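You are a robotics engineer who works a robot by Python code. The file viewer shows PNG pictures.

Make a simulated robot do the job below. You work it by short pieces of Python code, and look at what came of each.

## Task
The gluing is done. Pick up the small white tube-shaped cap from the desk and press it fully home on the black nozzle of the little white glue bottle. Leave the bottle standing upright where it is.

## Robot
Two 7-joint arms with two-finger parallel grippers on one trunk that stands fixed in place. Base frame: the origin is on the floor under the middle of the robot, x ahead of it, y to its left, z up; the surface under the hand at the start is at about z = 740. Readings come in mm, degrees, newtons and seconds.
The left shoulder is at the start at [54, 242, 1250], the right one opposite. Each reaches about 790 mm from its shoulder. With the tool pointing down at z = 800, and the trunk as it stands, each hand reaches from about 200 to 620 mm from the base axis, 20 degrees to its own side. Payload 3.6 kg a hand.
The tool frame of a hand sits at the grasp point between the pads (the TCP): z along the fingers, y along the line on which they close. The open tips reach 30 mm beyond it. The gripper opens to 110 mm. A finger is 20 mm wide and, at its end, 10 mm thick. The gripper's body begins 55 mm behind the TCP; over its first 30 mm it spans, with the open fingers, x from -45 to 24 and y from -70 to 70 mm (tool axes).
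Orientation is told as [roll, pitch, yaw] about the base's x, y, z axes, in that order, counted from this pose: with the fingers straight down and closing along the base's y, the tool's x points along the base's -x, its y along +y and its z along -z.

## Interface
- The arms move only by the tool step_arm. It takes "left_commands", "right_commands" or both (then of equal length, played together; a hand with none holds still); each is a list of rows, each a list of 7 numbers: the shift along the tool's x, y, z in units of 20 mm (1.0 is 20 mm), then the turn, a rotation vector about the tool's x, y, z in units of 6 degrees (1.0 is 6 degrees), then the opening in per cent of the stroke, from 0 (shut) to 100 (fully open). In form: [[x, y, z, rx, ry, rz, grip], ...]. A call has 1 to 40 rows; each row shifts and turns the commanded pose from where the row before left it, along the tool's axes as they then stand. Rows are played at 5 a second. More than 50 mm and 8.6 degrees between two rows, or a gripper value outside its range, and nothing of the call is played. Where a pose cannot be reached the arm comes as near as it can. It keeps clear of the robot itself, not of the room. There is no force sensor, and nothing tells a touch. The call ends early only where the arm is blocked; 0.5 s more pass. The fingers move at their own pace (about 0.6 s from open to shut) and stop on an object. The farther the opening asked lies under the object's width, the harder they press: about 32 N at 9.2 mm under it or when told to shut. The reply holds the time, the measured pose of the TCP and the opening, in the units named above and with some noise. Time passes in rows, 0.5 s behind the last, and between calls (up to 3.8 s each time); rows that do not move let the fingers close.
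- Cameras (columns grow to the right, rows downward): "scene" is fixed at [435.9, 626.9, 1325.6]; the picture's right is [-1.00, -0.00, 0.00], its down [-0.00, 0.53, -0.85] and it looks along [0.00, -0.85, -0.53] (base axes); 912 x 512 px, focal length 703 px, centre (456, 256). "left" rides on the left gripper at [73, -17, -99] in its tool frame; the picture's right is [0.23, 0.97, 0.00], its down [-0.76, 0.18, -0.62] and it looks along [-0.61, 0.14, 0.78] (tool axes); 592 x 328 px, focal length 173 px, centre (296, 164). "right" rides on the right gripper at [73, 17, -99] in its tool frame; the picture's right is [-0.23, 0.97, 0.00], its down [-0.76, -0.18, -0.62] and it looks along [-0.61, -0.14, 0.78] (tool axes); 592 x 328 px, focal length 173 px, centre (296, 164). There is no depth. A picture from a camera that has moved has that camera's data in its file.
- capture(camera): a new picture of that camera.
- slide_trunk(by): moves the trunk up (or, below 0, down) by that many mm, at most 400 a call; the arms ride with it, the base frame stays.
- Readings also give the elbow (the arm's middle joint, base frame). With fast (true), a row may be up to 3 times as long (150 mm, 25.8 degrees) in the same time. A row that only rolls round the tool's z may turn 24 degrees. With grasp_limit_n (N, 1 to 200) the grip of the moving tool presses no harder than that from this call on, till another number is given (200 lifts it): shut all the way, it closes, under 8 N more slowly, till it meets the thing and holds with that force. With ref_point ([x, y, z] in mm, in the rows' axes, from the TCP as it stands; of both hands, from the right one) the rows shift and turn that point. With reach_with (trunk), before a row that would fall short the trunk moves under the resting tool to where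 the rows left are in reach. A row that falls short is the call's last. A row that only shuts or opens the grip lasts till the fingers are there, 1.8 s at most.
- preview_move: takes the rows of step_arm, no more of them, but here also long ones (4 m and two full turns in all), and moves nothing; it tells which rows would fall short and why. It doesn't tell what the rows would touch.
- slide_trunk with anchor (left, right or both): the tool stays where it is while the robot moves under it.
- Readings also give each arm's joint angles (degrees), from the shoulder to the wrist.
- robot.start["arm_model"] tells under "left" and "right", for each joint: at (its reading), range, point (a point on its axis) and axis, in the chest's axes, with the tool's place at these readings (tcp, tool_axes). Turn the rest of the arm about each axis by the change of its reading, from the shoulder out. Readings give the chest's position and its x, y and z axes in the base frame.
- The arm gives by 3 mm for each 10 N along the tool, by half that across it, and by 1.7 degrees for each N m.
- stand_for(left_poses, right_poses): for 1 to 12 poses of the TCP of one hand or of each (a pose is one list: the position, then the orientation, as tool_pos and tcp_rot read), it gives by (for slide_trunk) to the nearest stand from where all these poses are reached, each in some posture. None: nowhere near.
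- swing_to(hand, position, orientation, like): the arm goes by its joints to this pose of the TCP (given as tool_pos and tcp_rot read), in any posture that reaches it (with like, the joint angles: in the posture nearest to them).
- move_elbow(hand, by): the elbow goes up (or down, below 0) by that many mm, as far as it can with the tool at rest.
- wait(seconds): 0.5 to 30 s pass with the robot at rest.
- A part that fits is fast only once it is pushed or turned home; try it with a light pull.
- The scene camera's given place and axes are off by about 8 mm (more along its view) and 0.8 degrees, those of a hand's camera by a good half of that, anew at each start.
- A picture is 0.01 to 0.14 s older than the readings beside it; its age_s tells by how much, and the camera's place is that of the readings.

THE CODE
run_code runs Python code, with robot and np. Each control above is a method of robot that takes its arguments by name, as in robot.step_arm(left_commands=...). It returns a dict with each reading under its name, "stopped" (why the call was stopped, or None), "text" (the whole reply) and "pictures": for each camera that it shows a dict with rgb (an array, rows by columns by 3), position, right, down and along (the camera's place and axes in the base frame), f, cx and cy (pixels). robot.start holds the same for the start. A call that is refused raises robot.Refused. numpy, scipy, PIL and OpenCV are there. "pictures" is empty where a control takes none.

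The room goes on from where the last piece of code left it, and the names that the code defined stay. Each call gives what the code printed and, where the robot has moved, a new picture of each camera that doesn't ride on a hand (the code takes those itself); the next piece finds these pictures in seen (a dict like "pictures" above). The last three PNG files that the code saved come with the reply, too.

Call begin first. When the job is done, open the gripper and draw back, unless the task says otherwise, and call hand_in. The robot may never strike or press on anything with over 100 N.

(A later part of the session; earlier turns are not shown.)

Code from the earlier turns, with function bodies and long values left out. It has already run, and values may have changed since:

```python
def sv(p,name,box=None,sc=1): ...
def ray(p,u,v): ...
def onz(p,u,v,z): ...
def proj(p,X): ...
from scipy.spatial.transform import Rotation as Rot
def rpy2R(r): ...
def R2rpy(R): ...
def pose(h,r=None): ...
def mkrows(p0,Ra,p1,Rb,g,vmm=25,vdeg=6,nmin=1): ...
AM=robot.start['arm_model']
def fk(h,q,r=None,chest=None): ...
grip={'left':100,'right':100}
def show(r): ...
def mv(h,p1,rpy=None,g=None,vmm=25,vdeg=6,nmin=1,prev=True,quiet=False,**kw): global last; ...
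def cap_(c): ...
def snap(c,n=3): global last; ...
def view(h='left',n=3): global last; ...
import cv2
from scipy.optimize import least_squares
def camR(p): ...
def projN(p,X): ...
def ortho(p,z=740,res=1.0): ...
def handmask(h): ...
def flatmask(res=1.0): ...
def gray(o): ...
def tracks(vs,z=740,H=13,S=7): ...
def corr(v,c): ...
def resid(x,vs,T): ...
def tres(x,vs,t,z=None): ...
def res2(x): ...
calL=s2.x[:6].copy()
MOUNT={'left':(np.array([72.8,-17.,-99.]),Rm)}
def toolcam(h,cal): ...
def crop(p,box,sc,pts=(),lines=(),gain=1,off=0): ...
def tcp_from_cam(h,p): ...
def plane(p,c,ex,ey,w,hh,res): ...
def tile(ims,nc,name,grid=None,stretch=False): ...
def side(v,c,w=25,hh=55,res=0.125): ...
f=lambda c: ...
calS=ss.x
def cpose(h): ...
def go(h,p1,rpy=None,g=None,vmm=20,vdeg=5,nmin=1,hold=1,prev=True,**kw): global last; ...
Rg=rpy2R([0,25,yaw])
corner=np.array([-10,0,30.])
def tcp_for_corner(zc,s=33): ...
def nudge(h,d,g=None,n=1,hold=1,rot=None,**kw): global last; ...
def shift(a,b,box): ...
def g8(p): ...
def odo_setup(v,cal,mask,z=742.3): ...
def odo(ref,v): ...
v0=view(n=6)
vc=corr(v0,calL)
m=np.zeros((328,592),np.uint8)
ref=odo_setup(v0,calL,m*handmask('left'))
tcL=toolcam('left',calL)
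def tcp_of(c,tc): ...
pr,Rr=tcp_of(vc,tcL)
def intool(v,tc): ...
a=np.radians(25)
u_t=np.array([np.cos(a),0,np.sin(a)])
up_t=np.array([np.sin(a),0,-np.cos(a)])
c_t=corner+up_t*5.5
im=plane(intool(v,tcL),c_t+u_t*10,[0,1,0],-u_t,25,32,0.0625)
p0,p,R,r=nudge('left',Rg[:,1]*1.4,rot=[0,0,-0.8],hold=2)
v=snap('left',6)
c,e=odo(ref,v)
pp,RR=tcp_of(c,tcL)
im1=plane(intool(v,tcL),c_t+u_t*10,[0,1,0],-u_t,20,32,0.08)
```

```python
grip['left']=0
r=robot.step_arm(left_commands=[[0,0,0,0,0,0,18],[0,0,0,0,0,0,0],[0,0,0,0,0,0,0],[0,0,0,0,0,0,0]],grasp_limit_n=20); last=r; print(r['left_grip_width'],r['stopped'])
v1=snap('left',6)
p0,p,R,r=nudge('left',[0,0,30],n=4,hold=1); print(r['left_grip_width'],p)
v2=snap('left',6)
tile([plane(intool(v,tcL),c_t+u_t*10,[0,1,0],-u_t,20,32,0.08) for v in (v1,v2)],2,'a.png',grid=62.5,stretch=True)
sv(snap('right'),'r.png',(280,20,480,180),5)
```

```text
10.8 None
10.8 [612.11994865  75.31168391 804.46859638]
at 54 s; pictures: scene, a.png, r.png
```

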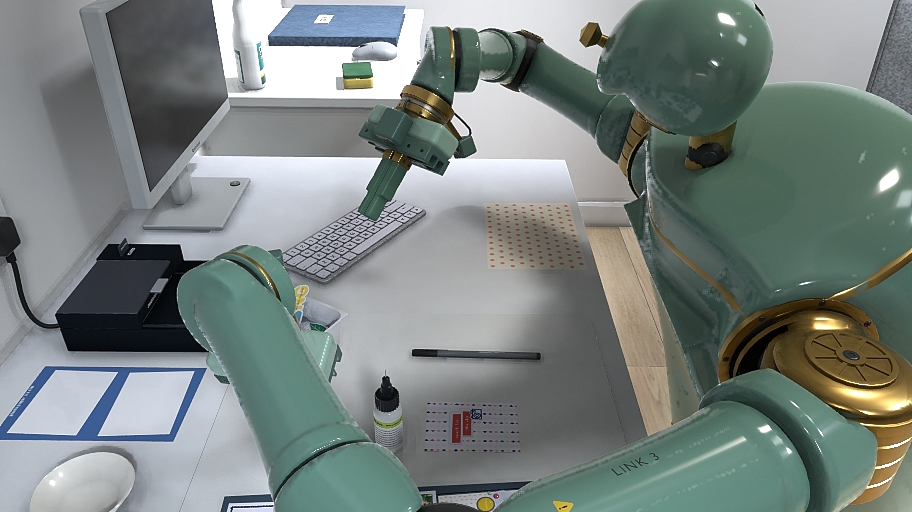

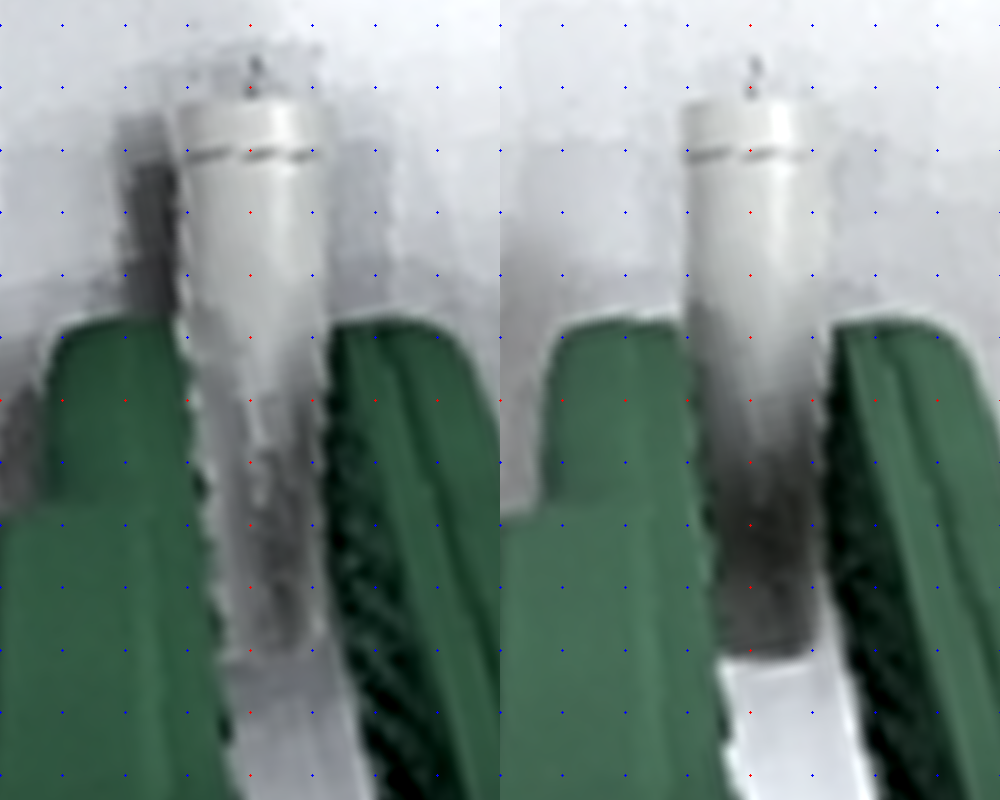

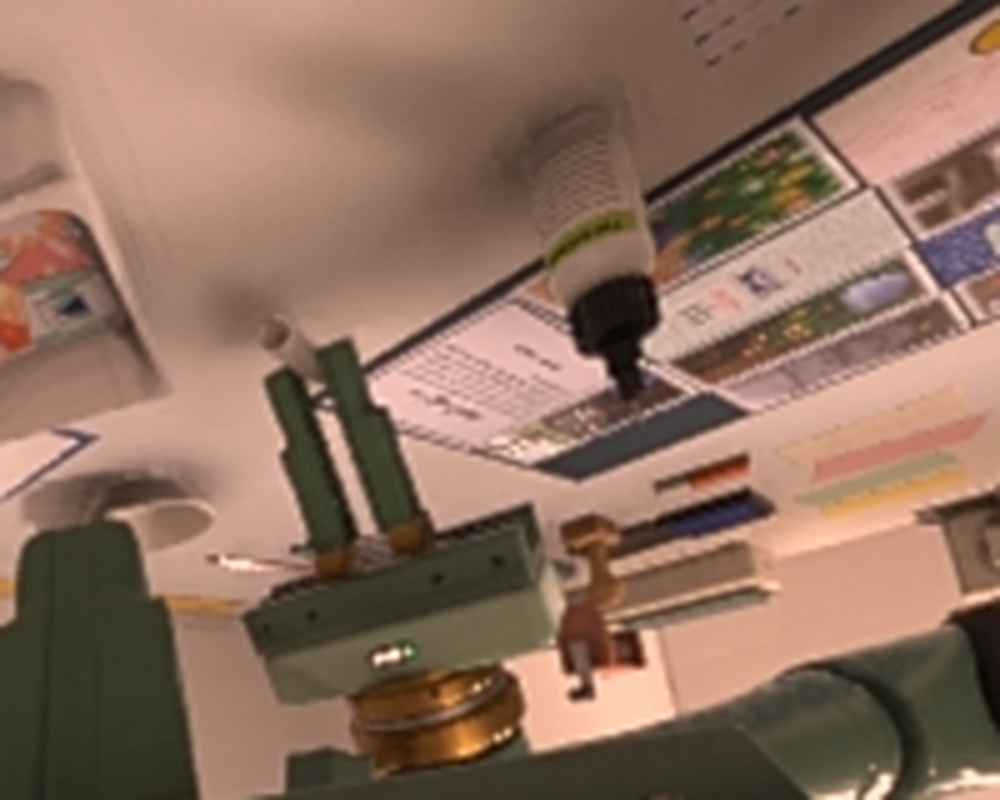

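```python
go('left',[610,80,900],vmm=20)
r=robot.slide_trunk(by=180); last=r; show(r)
p0,Ra=cpose('left')
for yw in (0,-15,-30):
    rows=mkrows(p0,Ra,np.array([495,91,960.]),rpy2R([0,-65,yw]),0,20,5)
    rows+=mkrows(np.array([495,91,960.]),rpy2R([0,-65,yw]),np.array([495,91,850.]),rpy2R([0,-65,yw]),0,25,5)
    print(yw,len(rows),robot.preview_move(left_commands=rows)['text'])
```

```text
left [607.91  78.   898.68] [1.000e-02 2.533e+01 8.067e+01] w 10.8 err [-2.09 -2.   -1.32] 
t 58.3 stopped None
left [609.3, 80.0, 1079.3] [0.0, 25.2, 80.4] 10.8 q [115.1, 20.2, -90.0, 60.2, -92.9, 104.7, -90.5] elb [389.5, 319.6, 1197.4]
right [542.4, -141.9, 1098.6] [0.4, -44.8, 49.9] 0.2 q [99.9, 51.7, -66.8, 113.5, 110.5, -78.6, 35.4] elb [307.8, -473.2, 1131.9]
0 28 left hand would fall short: row 23, 24, 25, 26, 27, 28 (row 23: joint 3, 5 at its end (1 is at the shoulder); short by 8.0 mm and 5.0 degrees; another posture of the arm reaches the last pose; with reach_with the robot looks for a place from which the rows are in reach)
-15 30 left hand would fall short: row 22, 23, 24, 25, 26, 27, 28, 29, 30 (row 22: joint 5 at its end (1 is at the shoulder); short by 7.0 mm and 5.0 degrees; another posture of the arm reaches the last pose; with reach_with the robot looks for a place from which the rows are in reach)
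-30 32 left hand would fall short: row 23, 24, 25, 26, 27, 28, 29, 30, 31, 32 (row 23: joint 5 at its end (1 is at the shoulder); short by 6.0 mm and 5.0 degrees; another posture of the arm reaches the last pose; with reach_with the robot looks for a place from which the rows are in reach)
at 58 s; pictures: scene
```

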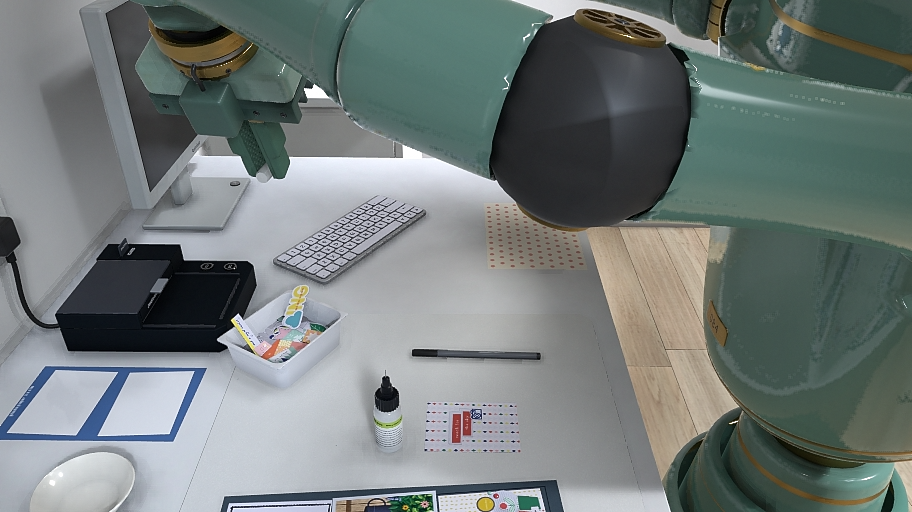

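```python
def ik(h,p,R,q0,w=0.02):
    rg=np.array(AM[h]['range'])
    def f(q):
        pp,RR,_=fk(h,q); return np.r_[pp-p,Rot.from_matrix(RR@R.T).as_rotvec(degrees=True)*3,(q-q0)*w]
    s=least_squares(f,np.clip(q0,rg[:,0]+1,rg[:,1]-1),bounds=(rg[:,0],rg[:,1]))
    return s.x,np.linalg.norm(f(s.x)[:6]),np.min(np.minimum(s.x-rg[:,0],rg[:,1]-s.x))
rng=np.random.default_rng(0)
rg=np.array(AM['left']['range'])
for yw in (0,-20,-40):
    S=[]
    for i in range(40):
        q,e,mg=ik('left',np.array([495,91,860.]),rpy2R([0,-65,yw]),rng.uniform(rg[:,0],rg[:,1]),w=0.003)
        if e<1: S.append((mg,q))
    S.sort(key=lambda t:-t[0])
    print('yaw',yw)
    for mg,q in S[:10]: 
        pts=fk('left',q)[2]; print(round(mg),q.round(),'elb',pts[3].round(),'wr',pts[5].round())
```

```text
yaw 0
19 [  84.   28. -112.  125.   36. -118.  149.] elb [ 364.  365. 1025.] wr [323.  91. 940.]
19 [  59.   31.  -86.  125.   21. -112.  123.] elb [301. 380. 936.] wr [323.  91. 940.]
19 [  49.   30.  -75.  125.   14. -108.  111.] elb [270. 373. 902.] wr [323.  91. 940.]
19 [  46.   29.  -72.  125.   13. -107.  108.] elb [261. 370. 894.] wr [323.  91. 940.]
19 [  45.   29.  -72.  125.   12. -107.  108.] elb [260. 369. 893.] wr [323.  91. 940.]
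19 [  35.   25.  -61.  125.  123.  101. -148.] elb [221. 350. 861.] wr [323.  91. 940.]
19 [ 25.  18. -50. 125.  -2. -93.  80.] elb [179. 318. 834.] wr [323.  91. 940.]
19 [ 23.  17. -48. 125.  -3. -92.  78.] elb [171. 312. 830.] wr [323.  91. 940.]
19 [ 22.  16. -47. 125.  -4. -90.  76.] elb [166. 306. 828.] wr [323.  91. 940.]
19 [ 17.  11. -42. 125.  -7. -86.  68.] elb [144. 284. 819.] wr [323.  91. 940.]
yaw -20
16 [  67.   43.  -94.  128.  146.   80. -117.] elb [297. 434. 984.] wr [333. 150. 940.]
16 [  94.   36. -124.  128.   14.  -85.  134.] elb [ 356.  405. 1075.] wr [333. 150. 940.]
16 [  89.   38. -118.  128.   13.  -84.  129.] elb [ 345.  415. 1056.] wr [333. 150. 940.]
16 [  76.   42. -104.  128.   12.  -81.  116.] elb [ 317.  430. 1012.] wr [333. 150. 940.]
16 [ 50.  42. -75. 128.  10. -76.  92.] elb [256. 429. 934.] wr [333. 150. 940.]
16 [ 35.  37. -58. 128.  10. -73.  76.] elb [214. 408. 889.] wr [333. 150. 940.]
16 [ 27.  32. -49. 128.  11. -71.  65.] elb [186. 387. 864.] wr [333. 150. 940.]
16 [ 21.  26. -40. 128.  12. -70.  55.] elb [159. 360. 843.] wr [333. 150. 940.]
16 [ 12.  14. -30. 128.  14. -68.  37.] elb [121. 305. 820.] wr [333. 150. 940.]
16 [ 11.  12. -28. 128.  15. -68.  34.] elb [115. 294. 818.] wr [333. 150. 940.]
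yaw -40
19 [  99.   44. -127.  125.   -8.  -50.  121.] elb [ 331.  444. 1096.] wr [363. 202. 940.]
19 [  85.   50. -111.  125.   -2.  -46.  104.] elb [ 304.  462. 1052.] wr [363. 202. 940.]
19 [  76.   51. -101.  125.    2.  -45.   93.] elb [ 288.  467. 1027.] wr [363. 202. 940.]
19 [ 55.  51. -75. 125.  14. -44.  69.] elb [248. 466. 970.] wr [363. 202. 940.]
19 [ 54.  50. -74. 125.  15. -44.  68.] elb [246. 465. 968.] wr [363. 202. 940.]
19 [  9.  -2.  -7. 125.  53. -78. -10.] elb [104. 228. 813.] wr [363. 202. 940.]
19 [  8.  -3.  -7. 125.  54. -78. -10.] elb [104. 225. 813.] wr [363. 202. 940.]
19 [ 39.  46. -57. 125.  25. -46.  51.] elb [216. 450. 926.] wr [363. 202. 940.]
19 [ 11.  11. -15. 125.  50. -69.   0.] elb [117. 293. 817.] wr [363. 202. 940.]
19 [ 11.  12. -16. 125.  50. -68.   1.] elb [119. 299. 819.] wr [363. 202. 940.]
at 58 s; pictures: none, as the robot has not moved
```

```python
mv('right',[500,-260,1060],quiet=True)
qa=np.array(last['left_joint angles'])
Pt=np.array([540,130,1060.]); rt=[0,-65,-15]
qb,e,mg=ik('left',Pt,rpy2R(rt),np.array([85,40,-95,120,12,-80,110.]),w=0.01); print(qb.round(),e,mg)
for s_ in np.linspace(0,1,11):
    p,R,pts=fk('left',qa+(qb-qa)*s_); print(p.round(),'z',R[:,2].round(2),'cam',(p+R@[85,-17,-115]).round(),'elb',pts[3].round(),'wr',pts[5].round())
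```

```text
[103.  49. -88. 134.  54. -86. 105.] 0.0030676688570454398 10.147351530264814
[ 607.   80. 1079.] z [-0.07 -0.42 -0.9 ] cam [ 619.   50. 1220.] elb [ 387.  322. 1196.] wr [ 620.  160. 1251.]
[ 602.   38. 1088.] z [-0.01 -0.62 -0.78] cam [ 623.   44. 1231.] elb [ 384.  338. 1189.] wr [ 605.  157. 1237.]
[ 593.    2. 1110.] z [ 0.03 -0.8  -0.59] cam [ 629.   49. 1242.] elb [ 380.  352. 1181.] wr [ 587.  155. 1223.]
[ 585.  -22. 1140.] z [ 0.09 -0.93 -0.37] cam [ 634.   66. 1242.] elb [ 375.  367. 1174.] wr [ 567.  154. 1210.]
[ 582.  -31. 1170.] z [ 0.2  -0.97 -0.15] cam [ 636.   90. 1226.] elb [ 369.  381. 1167.] wr [ 545.  153. 1198.]
[ 586.  -25. 1189.] z [ 0.34 -0.94  0.02] cam [ 628.  113. 1192.] elb [ 363.  395. 1161.] wr [ 521.  154. 1186.]
[ 593.   -6. 1193.] z [ 0.52 -0.85  0.09] cam [ 603.  130. 1148.] elb [ 356.  409. 1154.] wr [ 495.  156. 1175.]
[ 597.   21. 1176.] z [ 0.69 -0.72  0.06] cam [ 562.  140. 1104.] elb [ 347.  422. 1148.] wr [ 467.  159. 1165.]
[ 592.   54. 1143.] z [ 0.82 -0.57 -0.06] cam [ 509.  145. 1068.] elb [ 338.  435. 1142.] wr [ 437.  163. 1156.]
[ 573.   90. 1102.] z [ 0.88 -0.41 -0.24] cam [ 453.  147. 1045.] elb [ 329.  447. 1136.] wr [ 406.  168. 1147.]
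[ 540.  130. 1060.] z [ 0.88 -0.23 -0.42] cam [ 400.  150. 1032.] elb [ 318.  459. 1131.] wr [ 374.  175. 1140.]
at 60 s; pictures: scene
```

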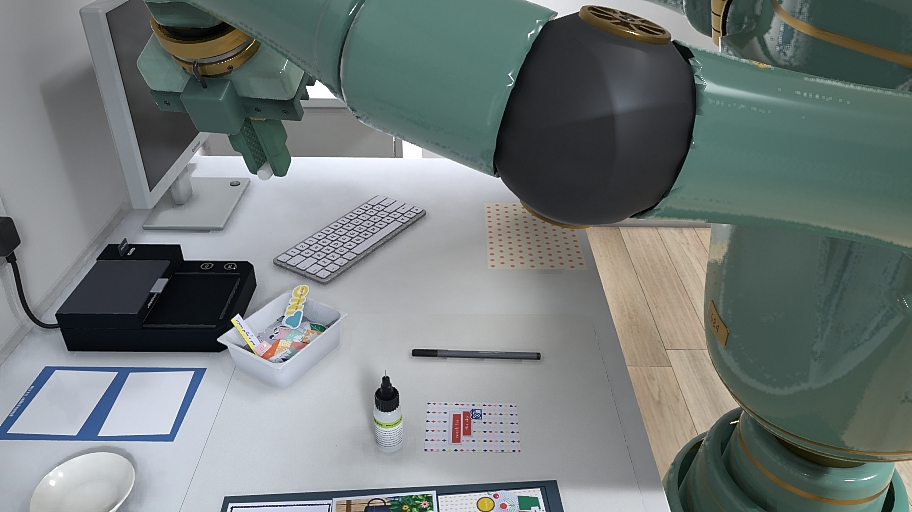

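```python
Pt=np.array([550,120,1030.])
qb,e,mg=ik('left',Pt,rpy2R(rt),np.array([80,45,-80,128,35,-80,90.]),w=0.01); print(qb.round(),e,mg)
r=robot.swing_to(hand='left',position=Pt.tolist(),orientation=rt,like=qb.tolist()); last=r; show(r)
v3=view(n=6)
tile([plane(intool(v,tcL),c_t+u_t*10,[0,1,0],-u_t,20,32,0.08) for v in (v2,v3)],2,'a.png',grid=62.5,stretch=True)
sv(v3,'l.png',sc=2)
```

```text
[ 85.  45. -75. 131.  49. -90.  98.] 0.0016070533262606947 12.806742061543957
Traceback (most recent call last):
  File "code24", line 4, in <module>
    r=robot.swing_to(hand='left',position=Pt.tolist(),orientation=rt,like=qb.tolist()); last=r; show(r)
Refused: it found no way there; nothing moved
at 60 s; pictures: scene
```

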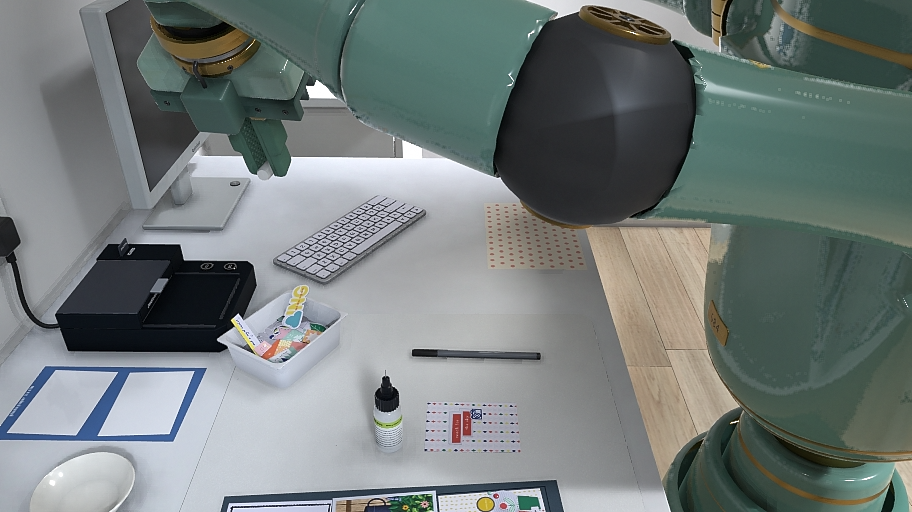

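```python
qa=np.array(last['left_joint angles'])
def swingq(h,q):
    global last
    p,R,_=fk(h,q)
    print('to',p.round(),R2rpy(R).round(),np.round(q))
    r=robot.swing_to(hand=h,position=p.tolist(),orientation=R2rpy(R).tolist(),like=list(map(float,q))); last=r; show(r)
try:
    swingq('left',qa+(qb-qa)*0.55)
    swingq('left',qb)
except robot.Refused as e: print('refused',e)
v3=view(n=6)
tile([plane(intool(v,tcL),c_t+u_t*10,[0,1,0],-u_t,20,32,0.08) for v in (v2,v3)],2,'a.png',grid=62.5,stretch=True)
sv(v3,'l.png',sc=2)
```

```text
to [ 600.  -22. 1172.] [  97.    1. -153.] [ 99.  34. -82.  99. -15.  -2.  13.]
t 63.5 stopped None
left [601.3, -22.1, 1170.2] [97.3, 0.9, -152.6] 10.8 q [106.8, 34.4, -93.4, 99.4, -69.7, -10.1, 77.9] elb [364.4, 393.9, 1151.7]
right [498.8, -258.0, 1061.4] [0.1, -45.0, 49.9] 0.2 q [88.5, 75.3, -61.6, 120.4, 119.0, -70.9, 13.9] elb [194.7, -538.9, 1118.7]
to [ 550.  120. 1035.] [  0. -65. -15.] [ 85.  45. -75. 131.  49. -90.  98.]
t 67.5 stopped None
left [550.6, 121.5, 1034.8] [0.5, -65.3, -15.5] 10.8 q [89.2, 46.0, -79.0, 131.4, 49.1, -88.7, 100.1] elb [325.4, 447.0, 1079.2]
right [498.4, -257.8, 1061.7] [0.0, -45.1, 50.0] 0.2 q [87.8, 75.2, -60.4, 120.5, 119.2, -71.5, 14.3] elb [196.8, -537.7, 1119.6]
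at 68 s; pictures: scene, a.png, l.png
```

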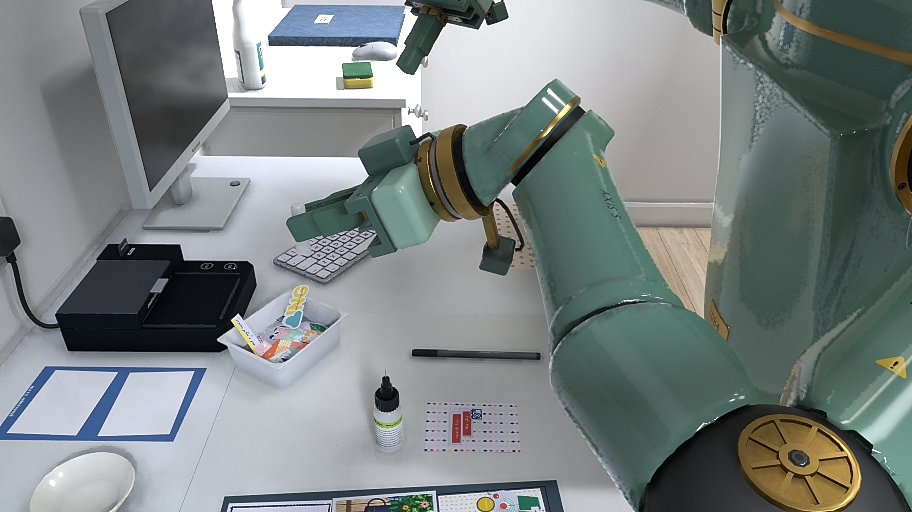

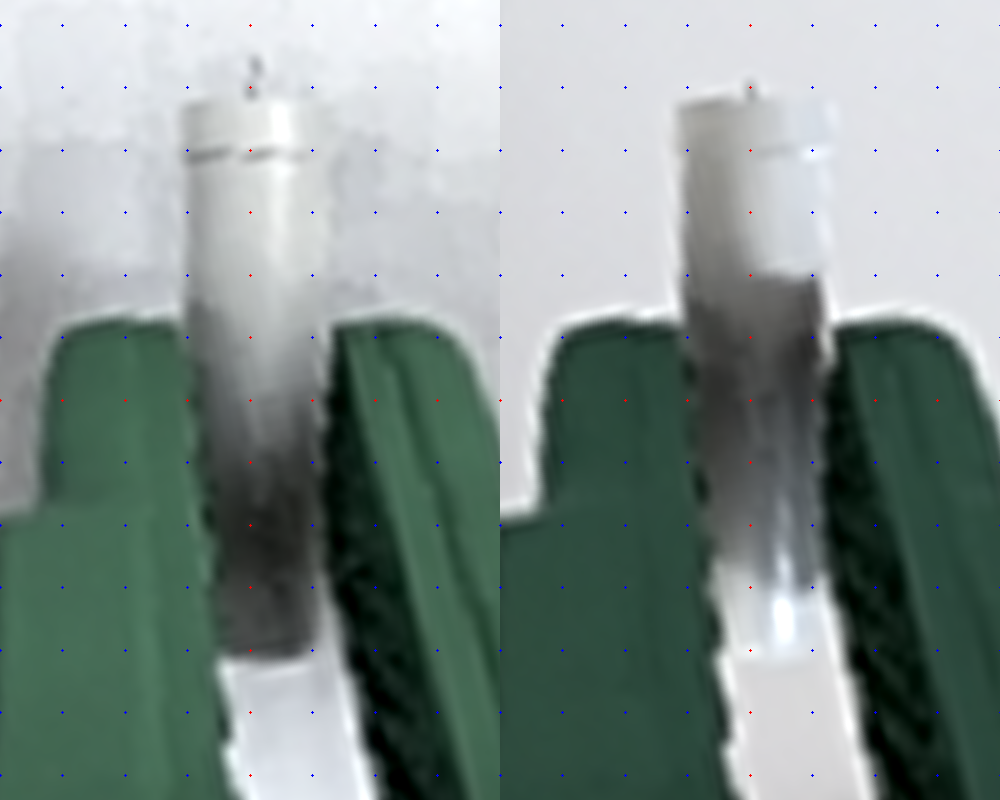

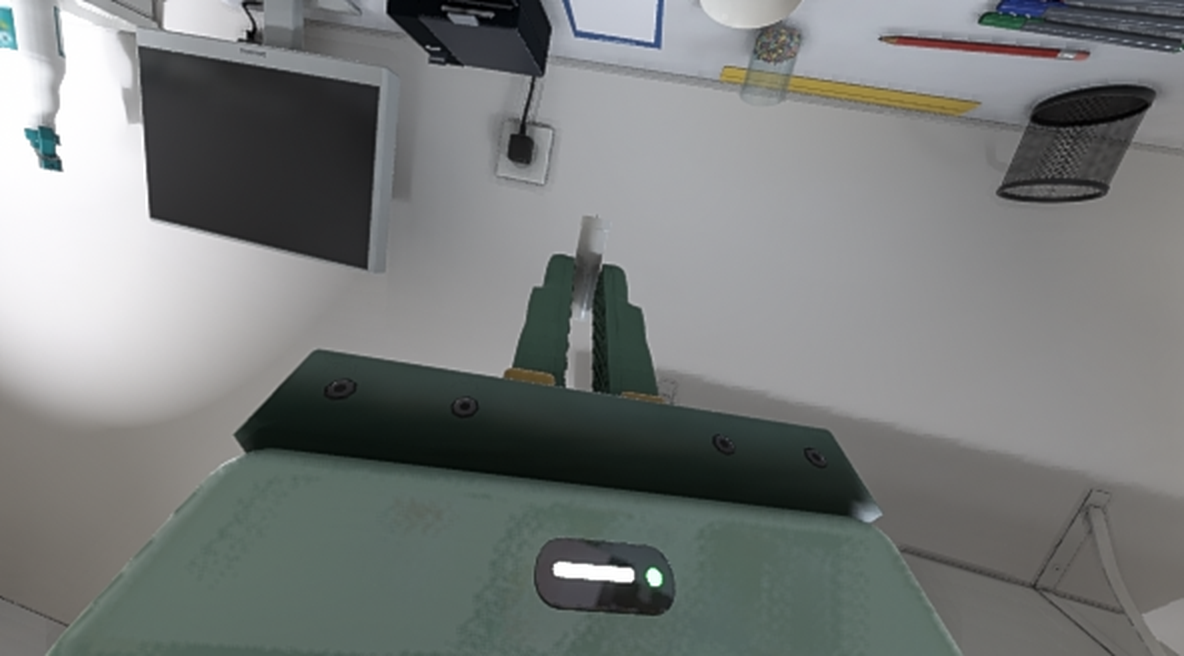

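```python
M_t=corner+up_t*6.0+u_t*34
Rf=rpy2R([0,-65,-10]); print(Rf@u_t,Rf@M_t)
NZ=np.array([515.,91,0])
def tcp_for_mouth(z,xy=None):
    m=NZ.copy(); m[2]=z
    if xy is not None: m[:2]=xy
    return m-Rf@M_t
go('left',tcp_for_mouth(920),Rf)
go('left',tcp_for_mouth(872),Rf,vmm=12)
Rr_=rpy2R([0,-65,45])
go('right',np.array([505,-130,900.])-Rr_@MOUNT['right'][0],Rr_)
show(last)
sv(snap('left'),'l.png',sc=2); sv(snap('right'),'r.png',sc=2)
```

```text
[ 1.36798424e-16 -2.66002684e-17 -1.00000000e+00] [ 25.02929895  -4.41334071 -37.61546998]
left [491.8  95.2 955.4] [ -0.24 -65.04  -9.72] w 10.8 err [ 1.83 -0.22 -2.22] 
left [490.37  94.3  910.06] [  0.13 -65.34  -9.94] w 10.8 err [ 0.4  -1.11  0.44] 
right [603.8  -55.54 924.56] [  0.2  -65.12  44.9 ] w 0.2 err [1.58 1.28 0.42] 
t 75.1 stopped None
left [488.0, 95.4, 910.3] [0.1, -65.4, -9.9] 10.8 q [70.6, 38.9, -90.3, 133.9, 26.4, -104.0, 118.2] elb [316.7, 416.2, 994.1]
right [601.3, -55.3, 926.5] [0.3, -65.0, 44.9] 0.2 q [64.9, 37.5, -64.7, 105.1, 51.2, -41.1, 35.1] elb [310.4, -409.1, 980.8]
at 75 s; pictures: scene, l.png, r.png
```

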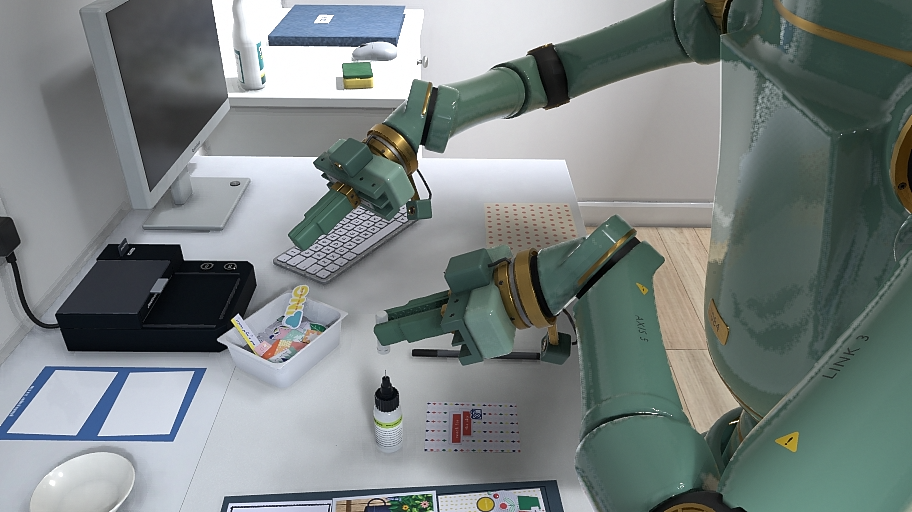

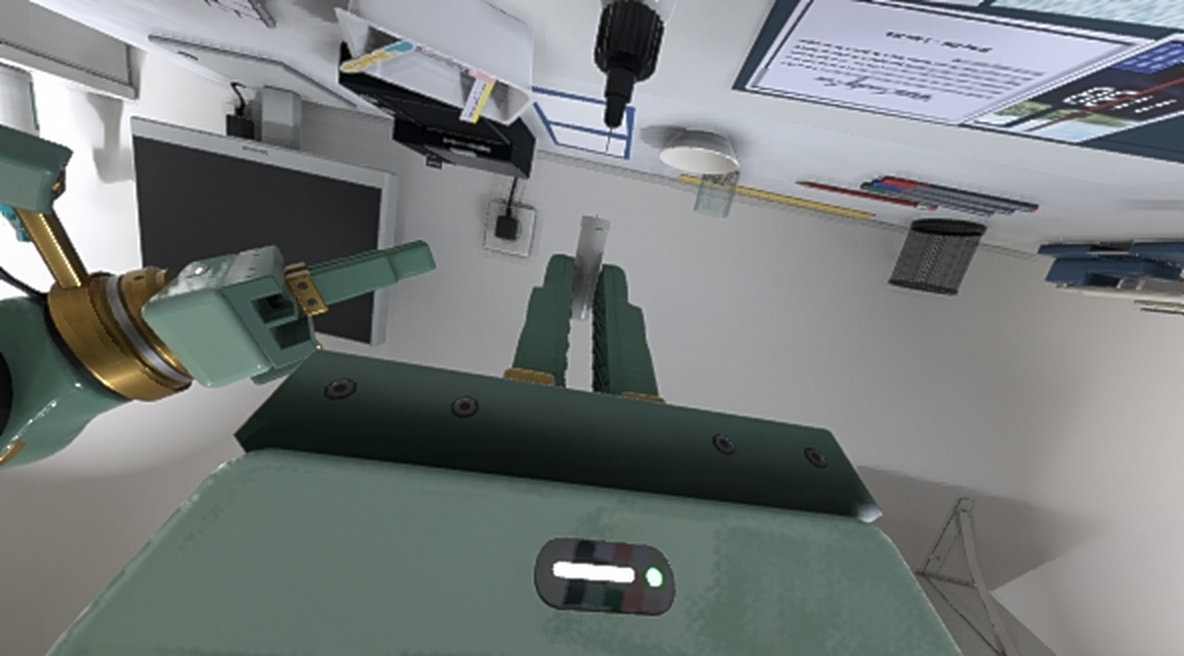

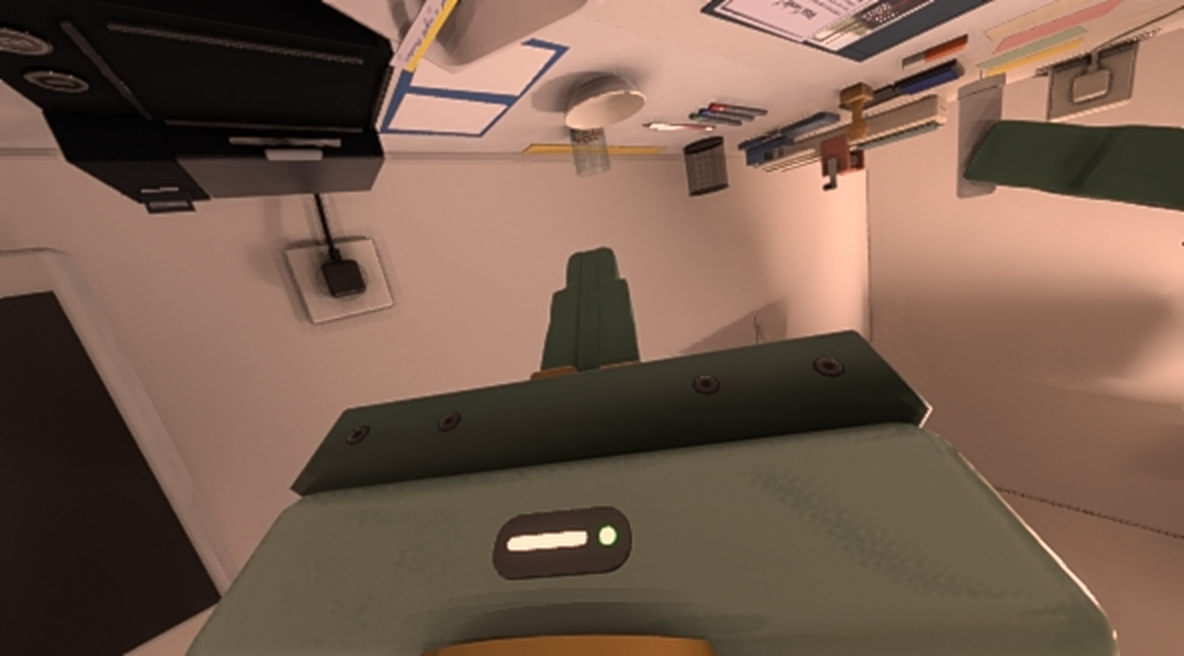

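```python
Rr_=rpy2R([0,-52,50])
go('right',np.array([505,-65,880.])-Rr_@MOUNT['right'][0],Rr_,vmm=15)
go('right',np.array([505,-60,848.])-Rr_@MOUNT['right'][0],Rr_,vmm=10)
last=robot.wait(seconds=0.5); show(last)
vl=snap('left',8); vr=snap('right',8); vs=snap('scene',8)
sv(vr,'r.png',sc=2)
Bc=np.array([515,91,855.])
tile([side(v,Bc,w=22,hh=68,res=0.125) for v in (corr(vl,calL),vr,corr(vs,calS))],3,'a.png',grid=40,stretch=True)
```

```text
right [594.1   15.47 877.98] [ -0.2  -52.11  50.22] w 0.2 err [-2.88 -2.7   1.56] 
right [597.99  25.24 843.68] [ -0.12 -52.02  50.09] w 0.2 err [ 1.02  2.07 -0.73] 
t 79.2 stopped None
left [488.1, 95.6, 910.1] [0.1, -65.4, -9.9] 10.8 q [70.7, 38.9, -90.2, 134.0, 26.7, -104.2, 118.1] elb [314.2, 415.1, 989.6]
right [596.4, 25.2, 843.8] [0.0, -52.1, 50.2] 0.2 q [68.3, 22.5, -74.3, 90.1, 56.5, -47.8, 32.2] elb [348.9, -333.6, 968.6]
at 79 s; pictures: scene, r.png, a.png
```

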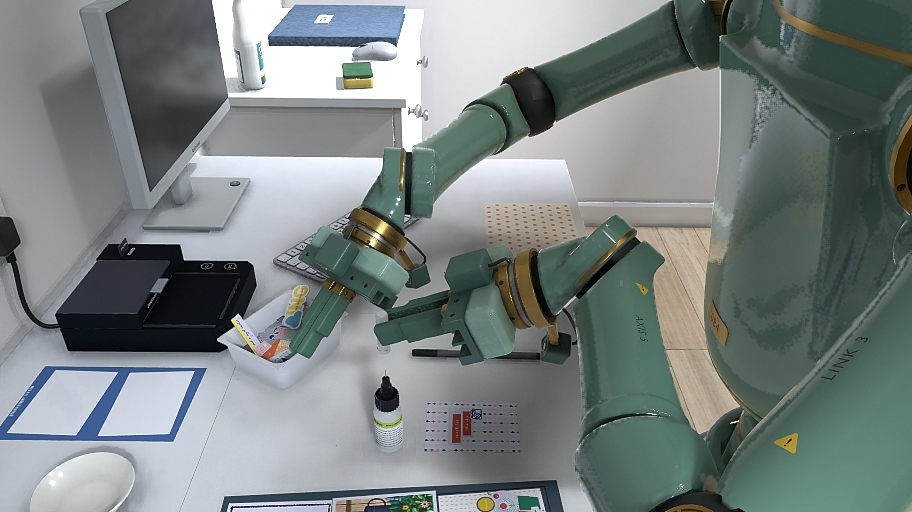

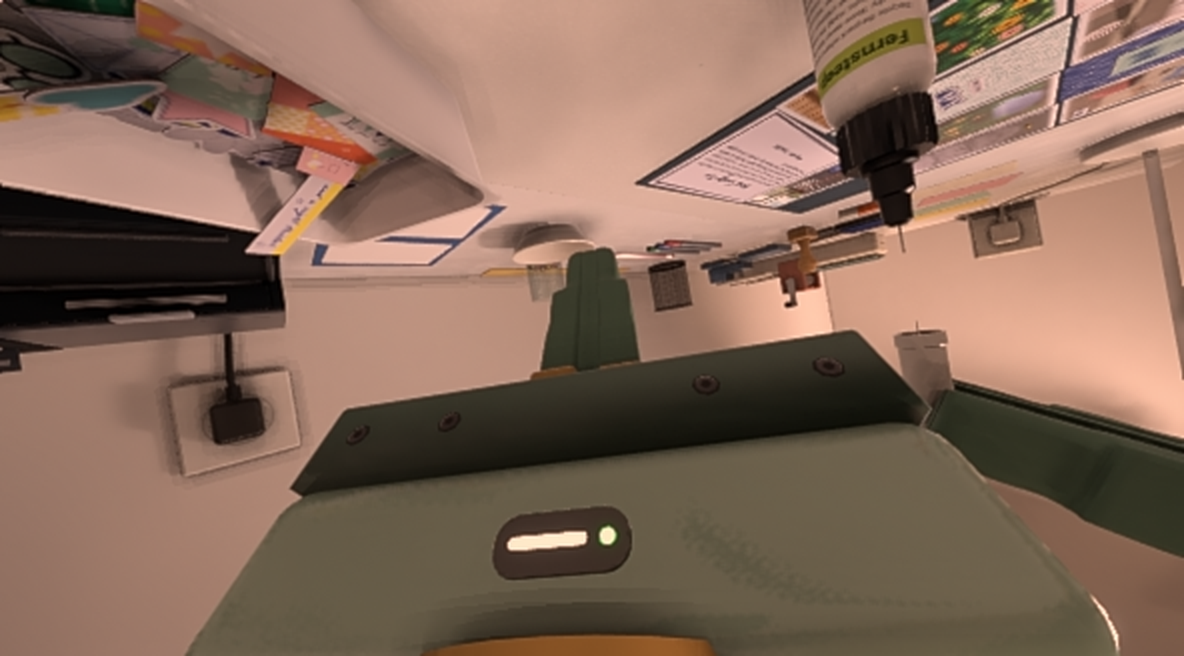

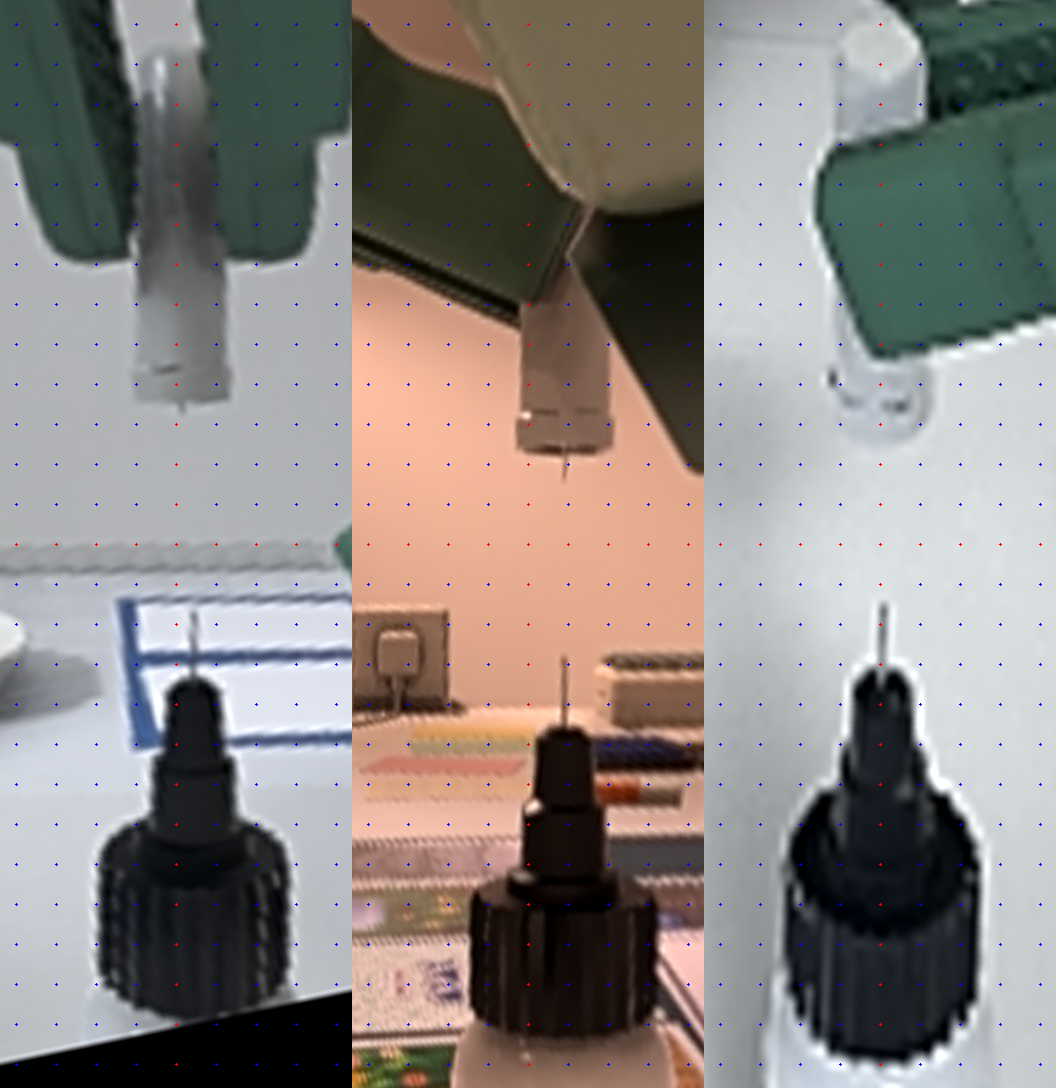

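```python
def look(zc=840,hh=45,n=6,name='a.png',scene=True,w=20):
    global vl,vr,vs
    vl=snap('left',n); vr=snap('right',n); vs=snap('scene',n)
    ims=[side(corr(vl,calL),np.array([515,89,zc]),w=w,hh=hh,res=0.1),side(vr,np.array([519.5,91,zc-5.]),w=w,hh=hh,res=0.1),side(corr(vs,calS),np.array([515,91,zc]),w=w,hh=hh,res=0.1)]
    tile(ims,3,name,grid=50,stretch=True); return ims
p0,p,R,r=nudge('left',[0,-1.5,-20],n=5,hold=2); print(p,R2rpy(R),r['left_tool_pos'],r['left_tcp_rot'],r['stopped'])
ims=look()
```

```text
[489.51812888  95.07294083 891.44673371] [ -0.07829502 -65.24836901  -9.72969479] [487.3, 95.5, 891.5] [0.1, -65.4, -9.9] None
at 81 s; pictures: scene, a.png
```

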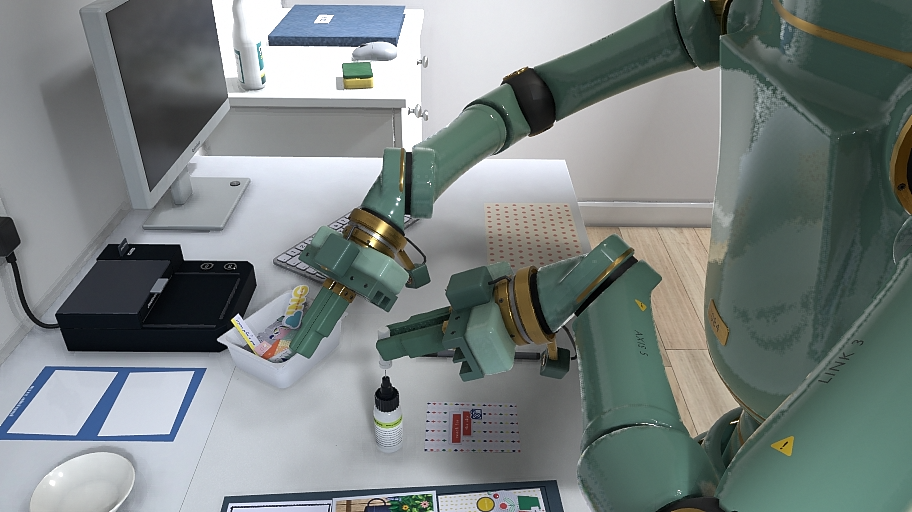

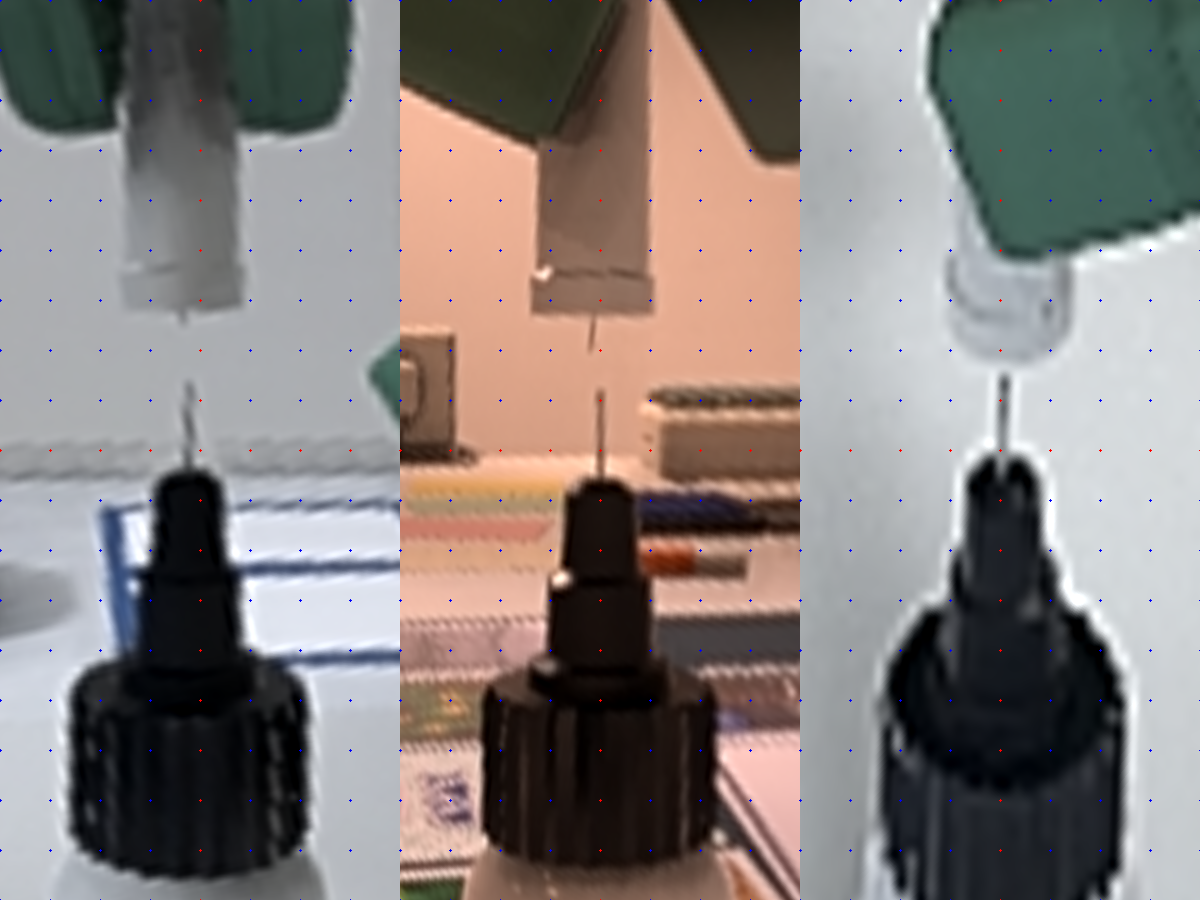

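```python
p0,p,R,r=nudge('left',[0.8,-0.6,-4],n=2,hold=1)
p0,p,R,r=nudge('left',[0,0,-10],n=4,hold=2); print(p,R2rpy(R),r['left_tool_pos'],r['left_tcp_rot'],r['stopped'])
ims=look()
```

```text
[489.97489174  93.76252578 875.87066089] [  0.06923664 -65.34264775  -9.7687853 ] [487.3, 94.2, 876.3] [0.1, -65.3, -10.0] None
at 83 s; pictures: scene, a.png
```

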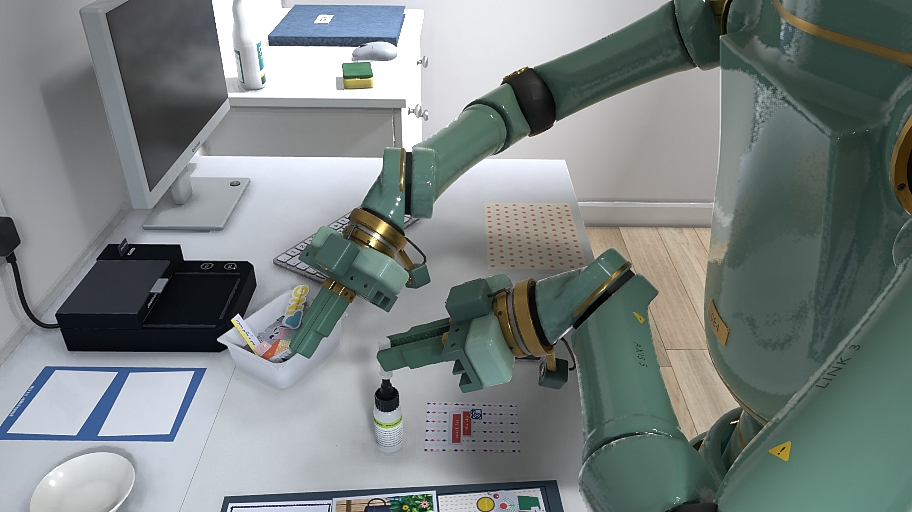

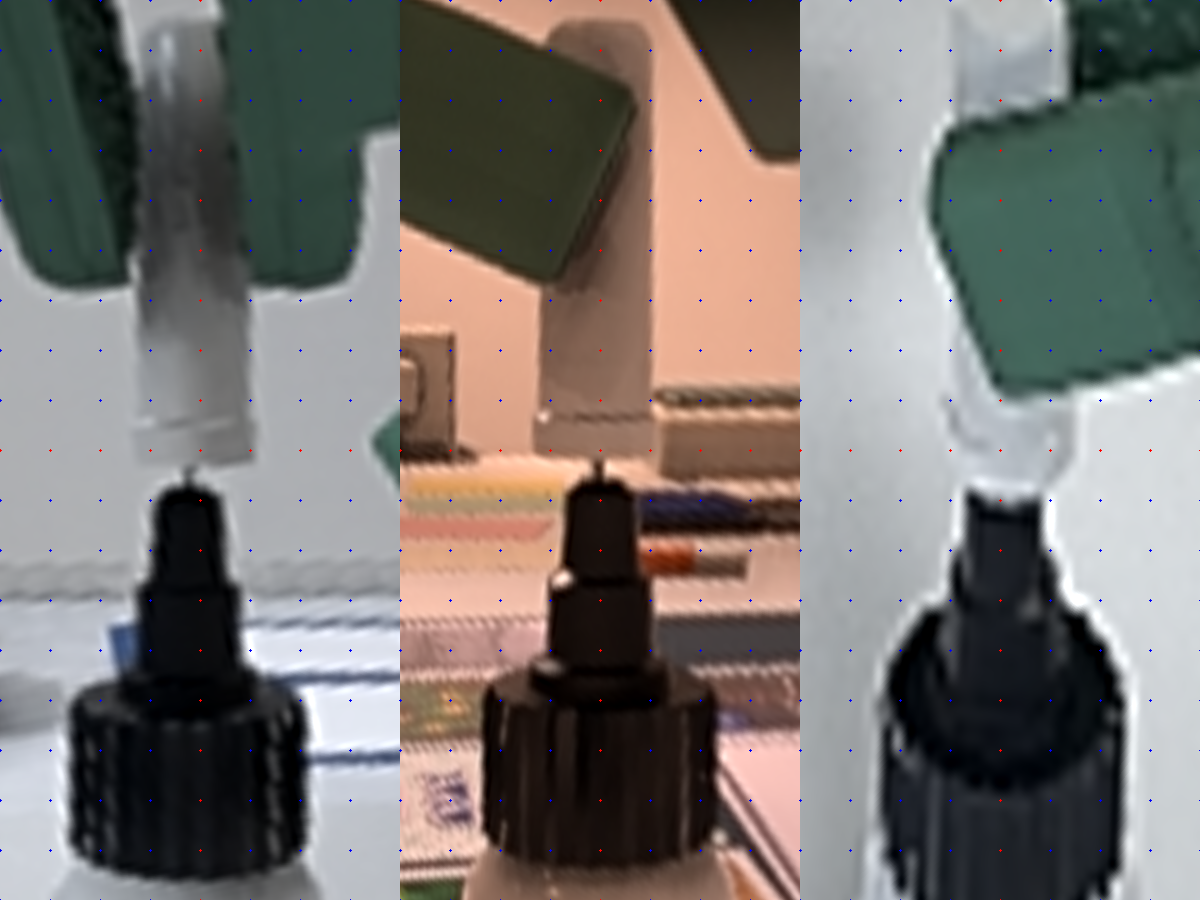

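```python
p0,p,R,r=nudge('left',[0.5,0.55,-2],n=1,hold=1)
p0,p,R,r=nudge('left',[0,0,-7.5],n=4,hold=2); print(p,R2rpy(R),r['left_tool_pos'],r['left_tcp_rot'],r['stopped'])
ims=look()
```

```text
[491.20677748  93.80029454 867.13358186] [ 1.70043091e-02 -6.52793394e+01 -9.88782352e+00] [490.0, 93.7, 867.0] [0.1, -65.3, -10.0] None
at 85 s; pictures: scene, a.png
```

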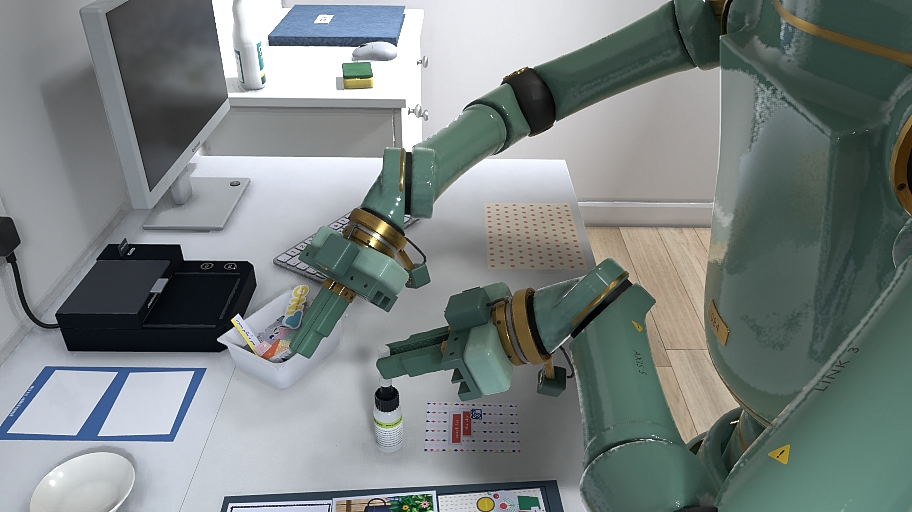

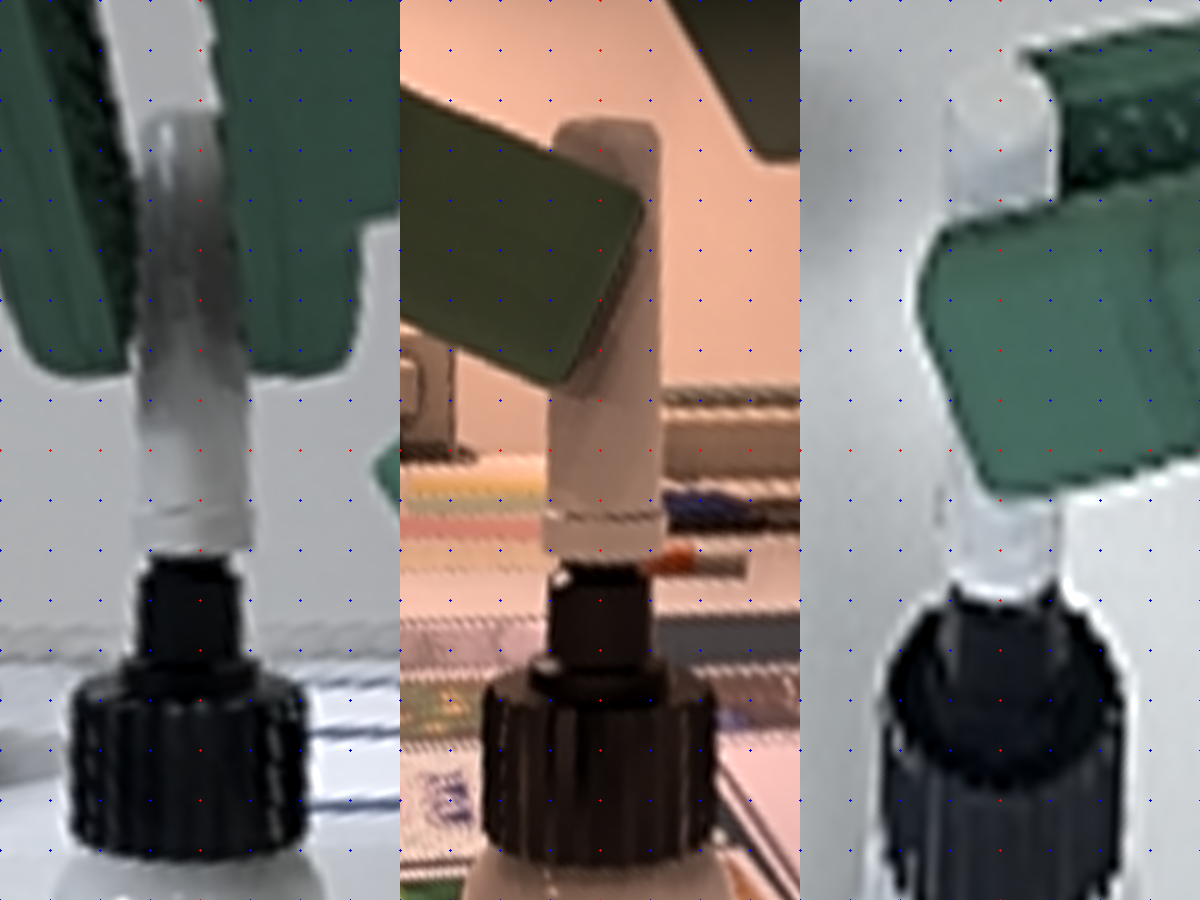

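```python
p0,p,R,r=nudge('left',[-0.4,0.25,-0.5],n=1,hold=1)
p0,p,R,r=nudge('left',[0,0,-4.5],n=4,hold=2); print(p,R2rpy(R),r['left_tool_pos'],r['left_tcp_rot'],r['stopped'])
ims=look(zc=830)
```

```text
[490.29689018  95.06053944 862.4965236 ] [-4.88486927e-02 -6.53158673e+01 -9.76090256e+00] [489.1, 95.7, 862.7] [0.1, -65.3, -10.0] None
at 86 s; pictures: scene, a.png
```

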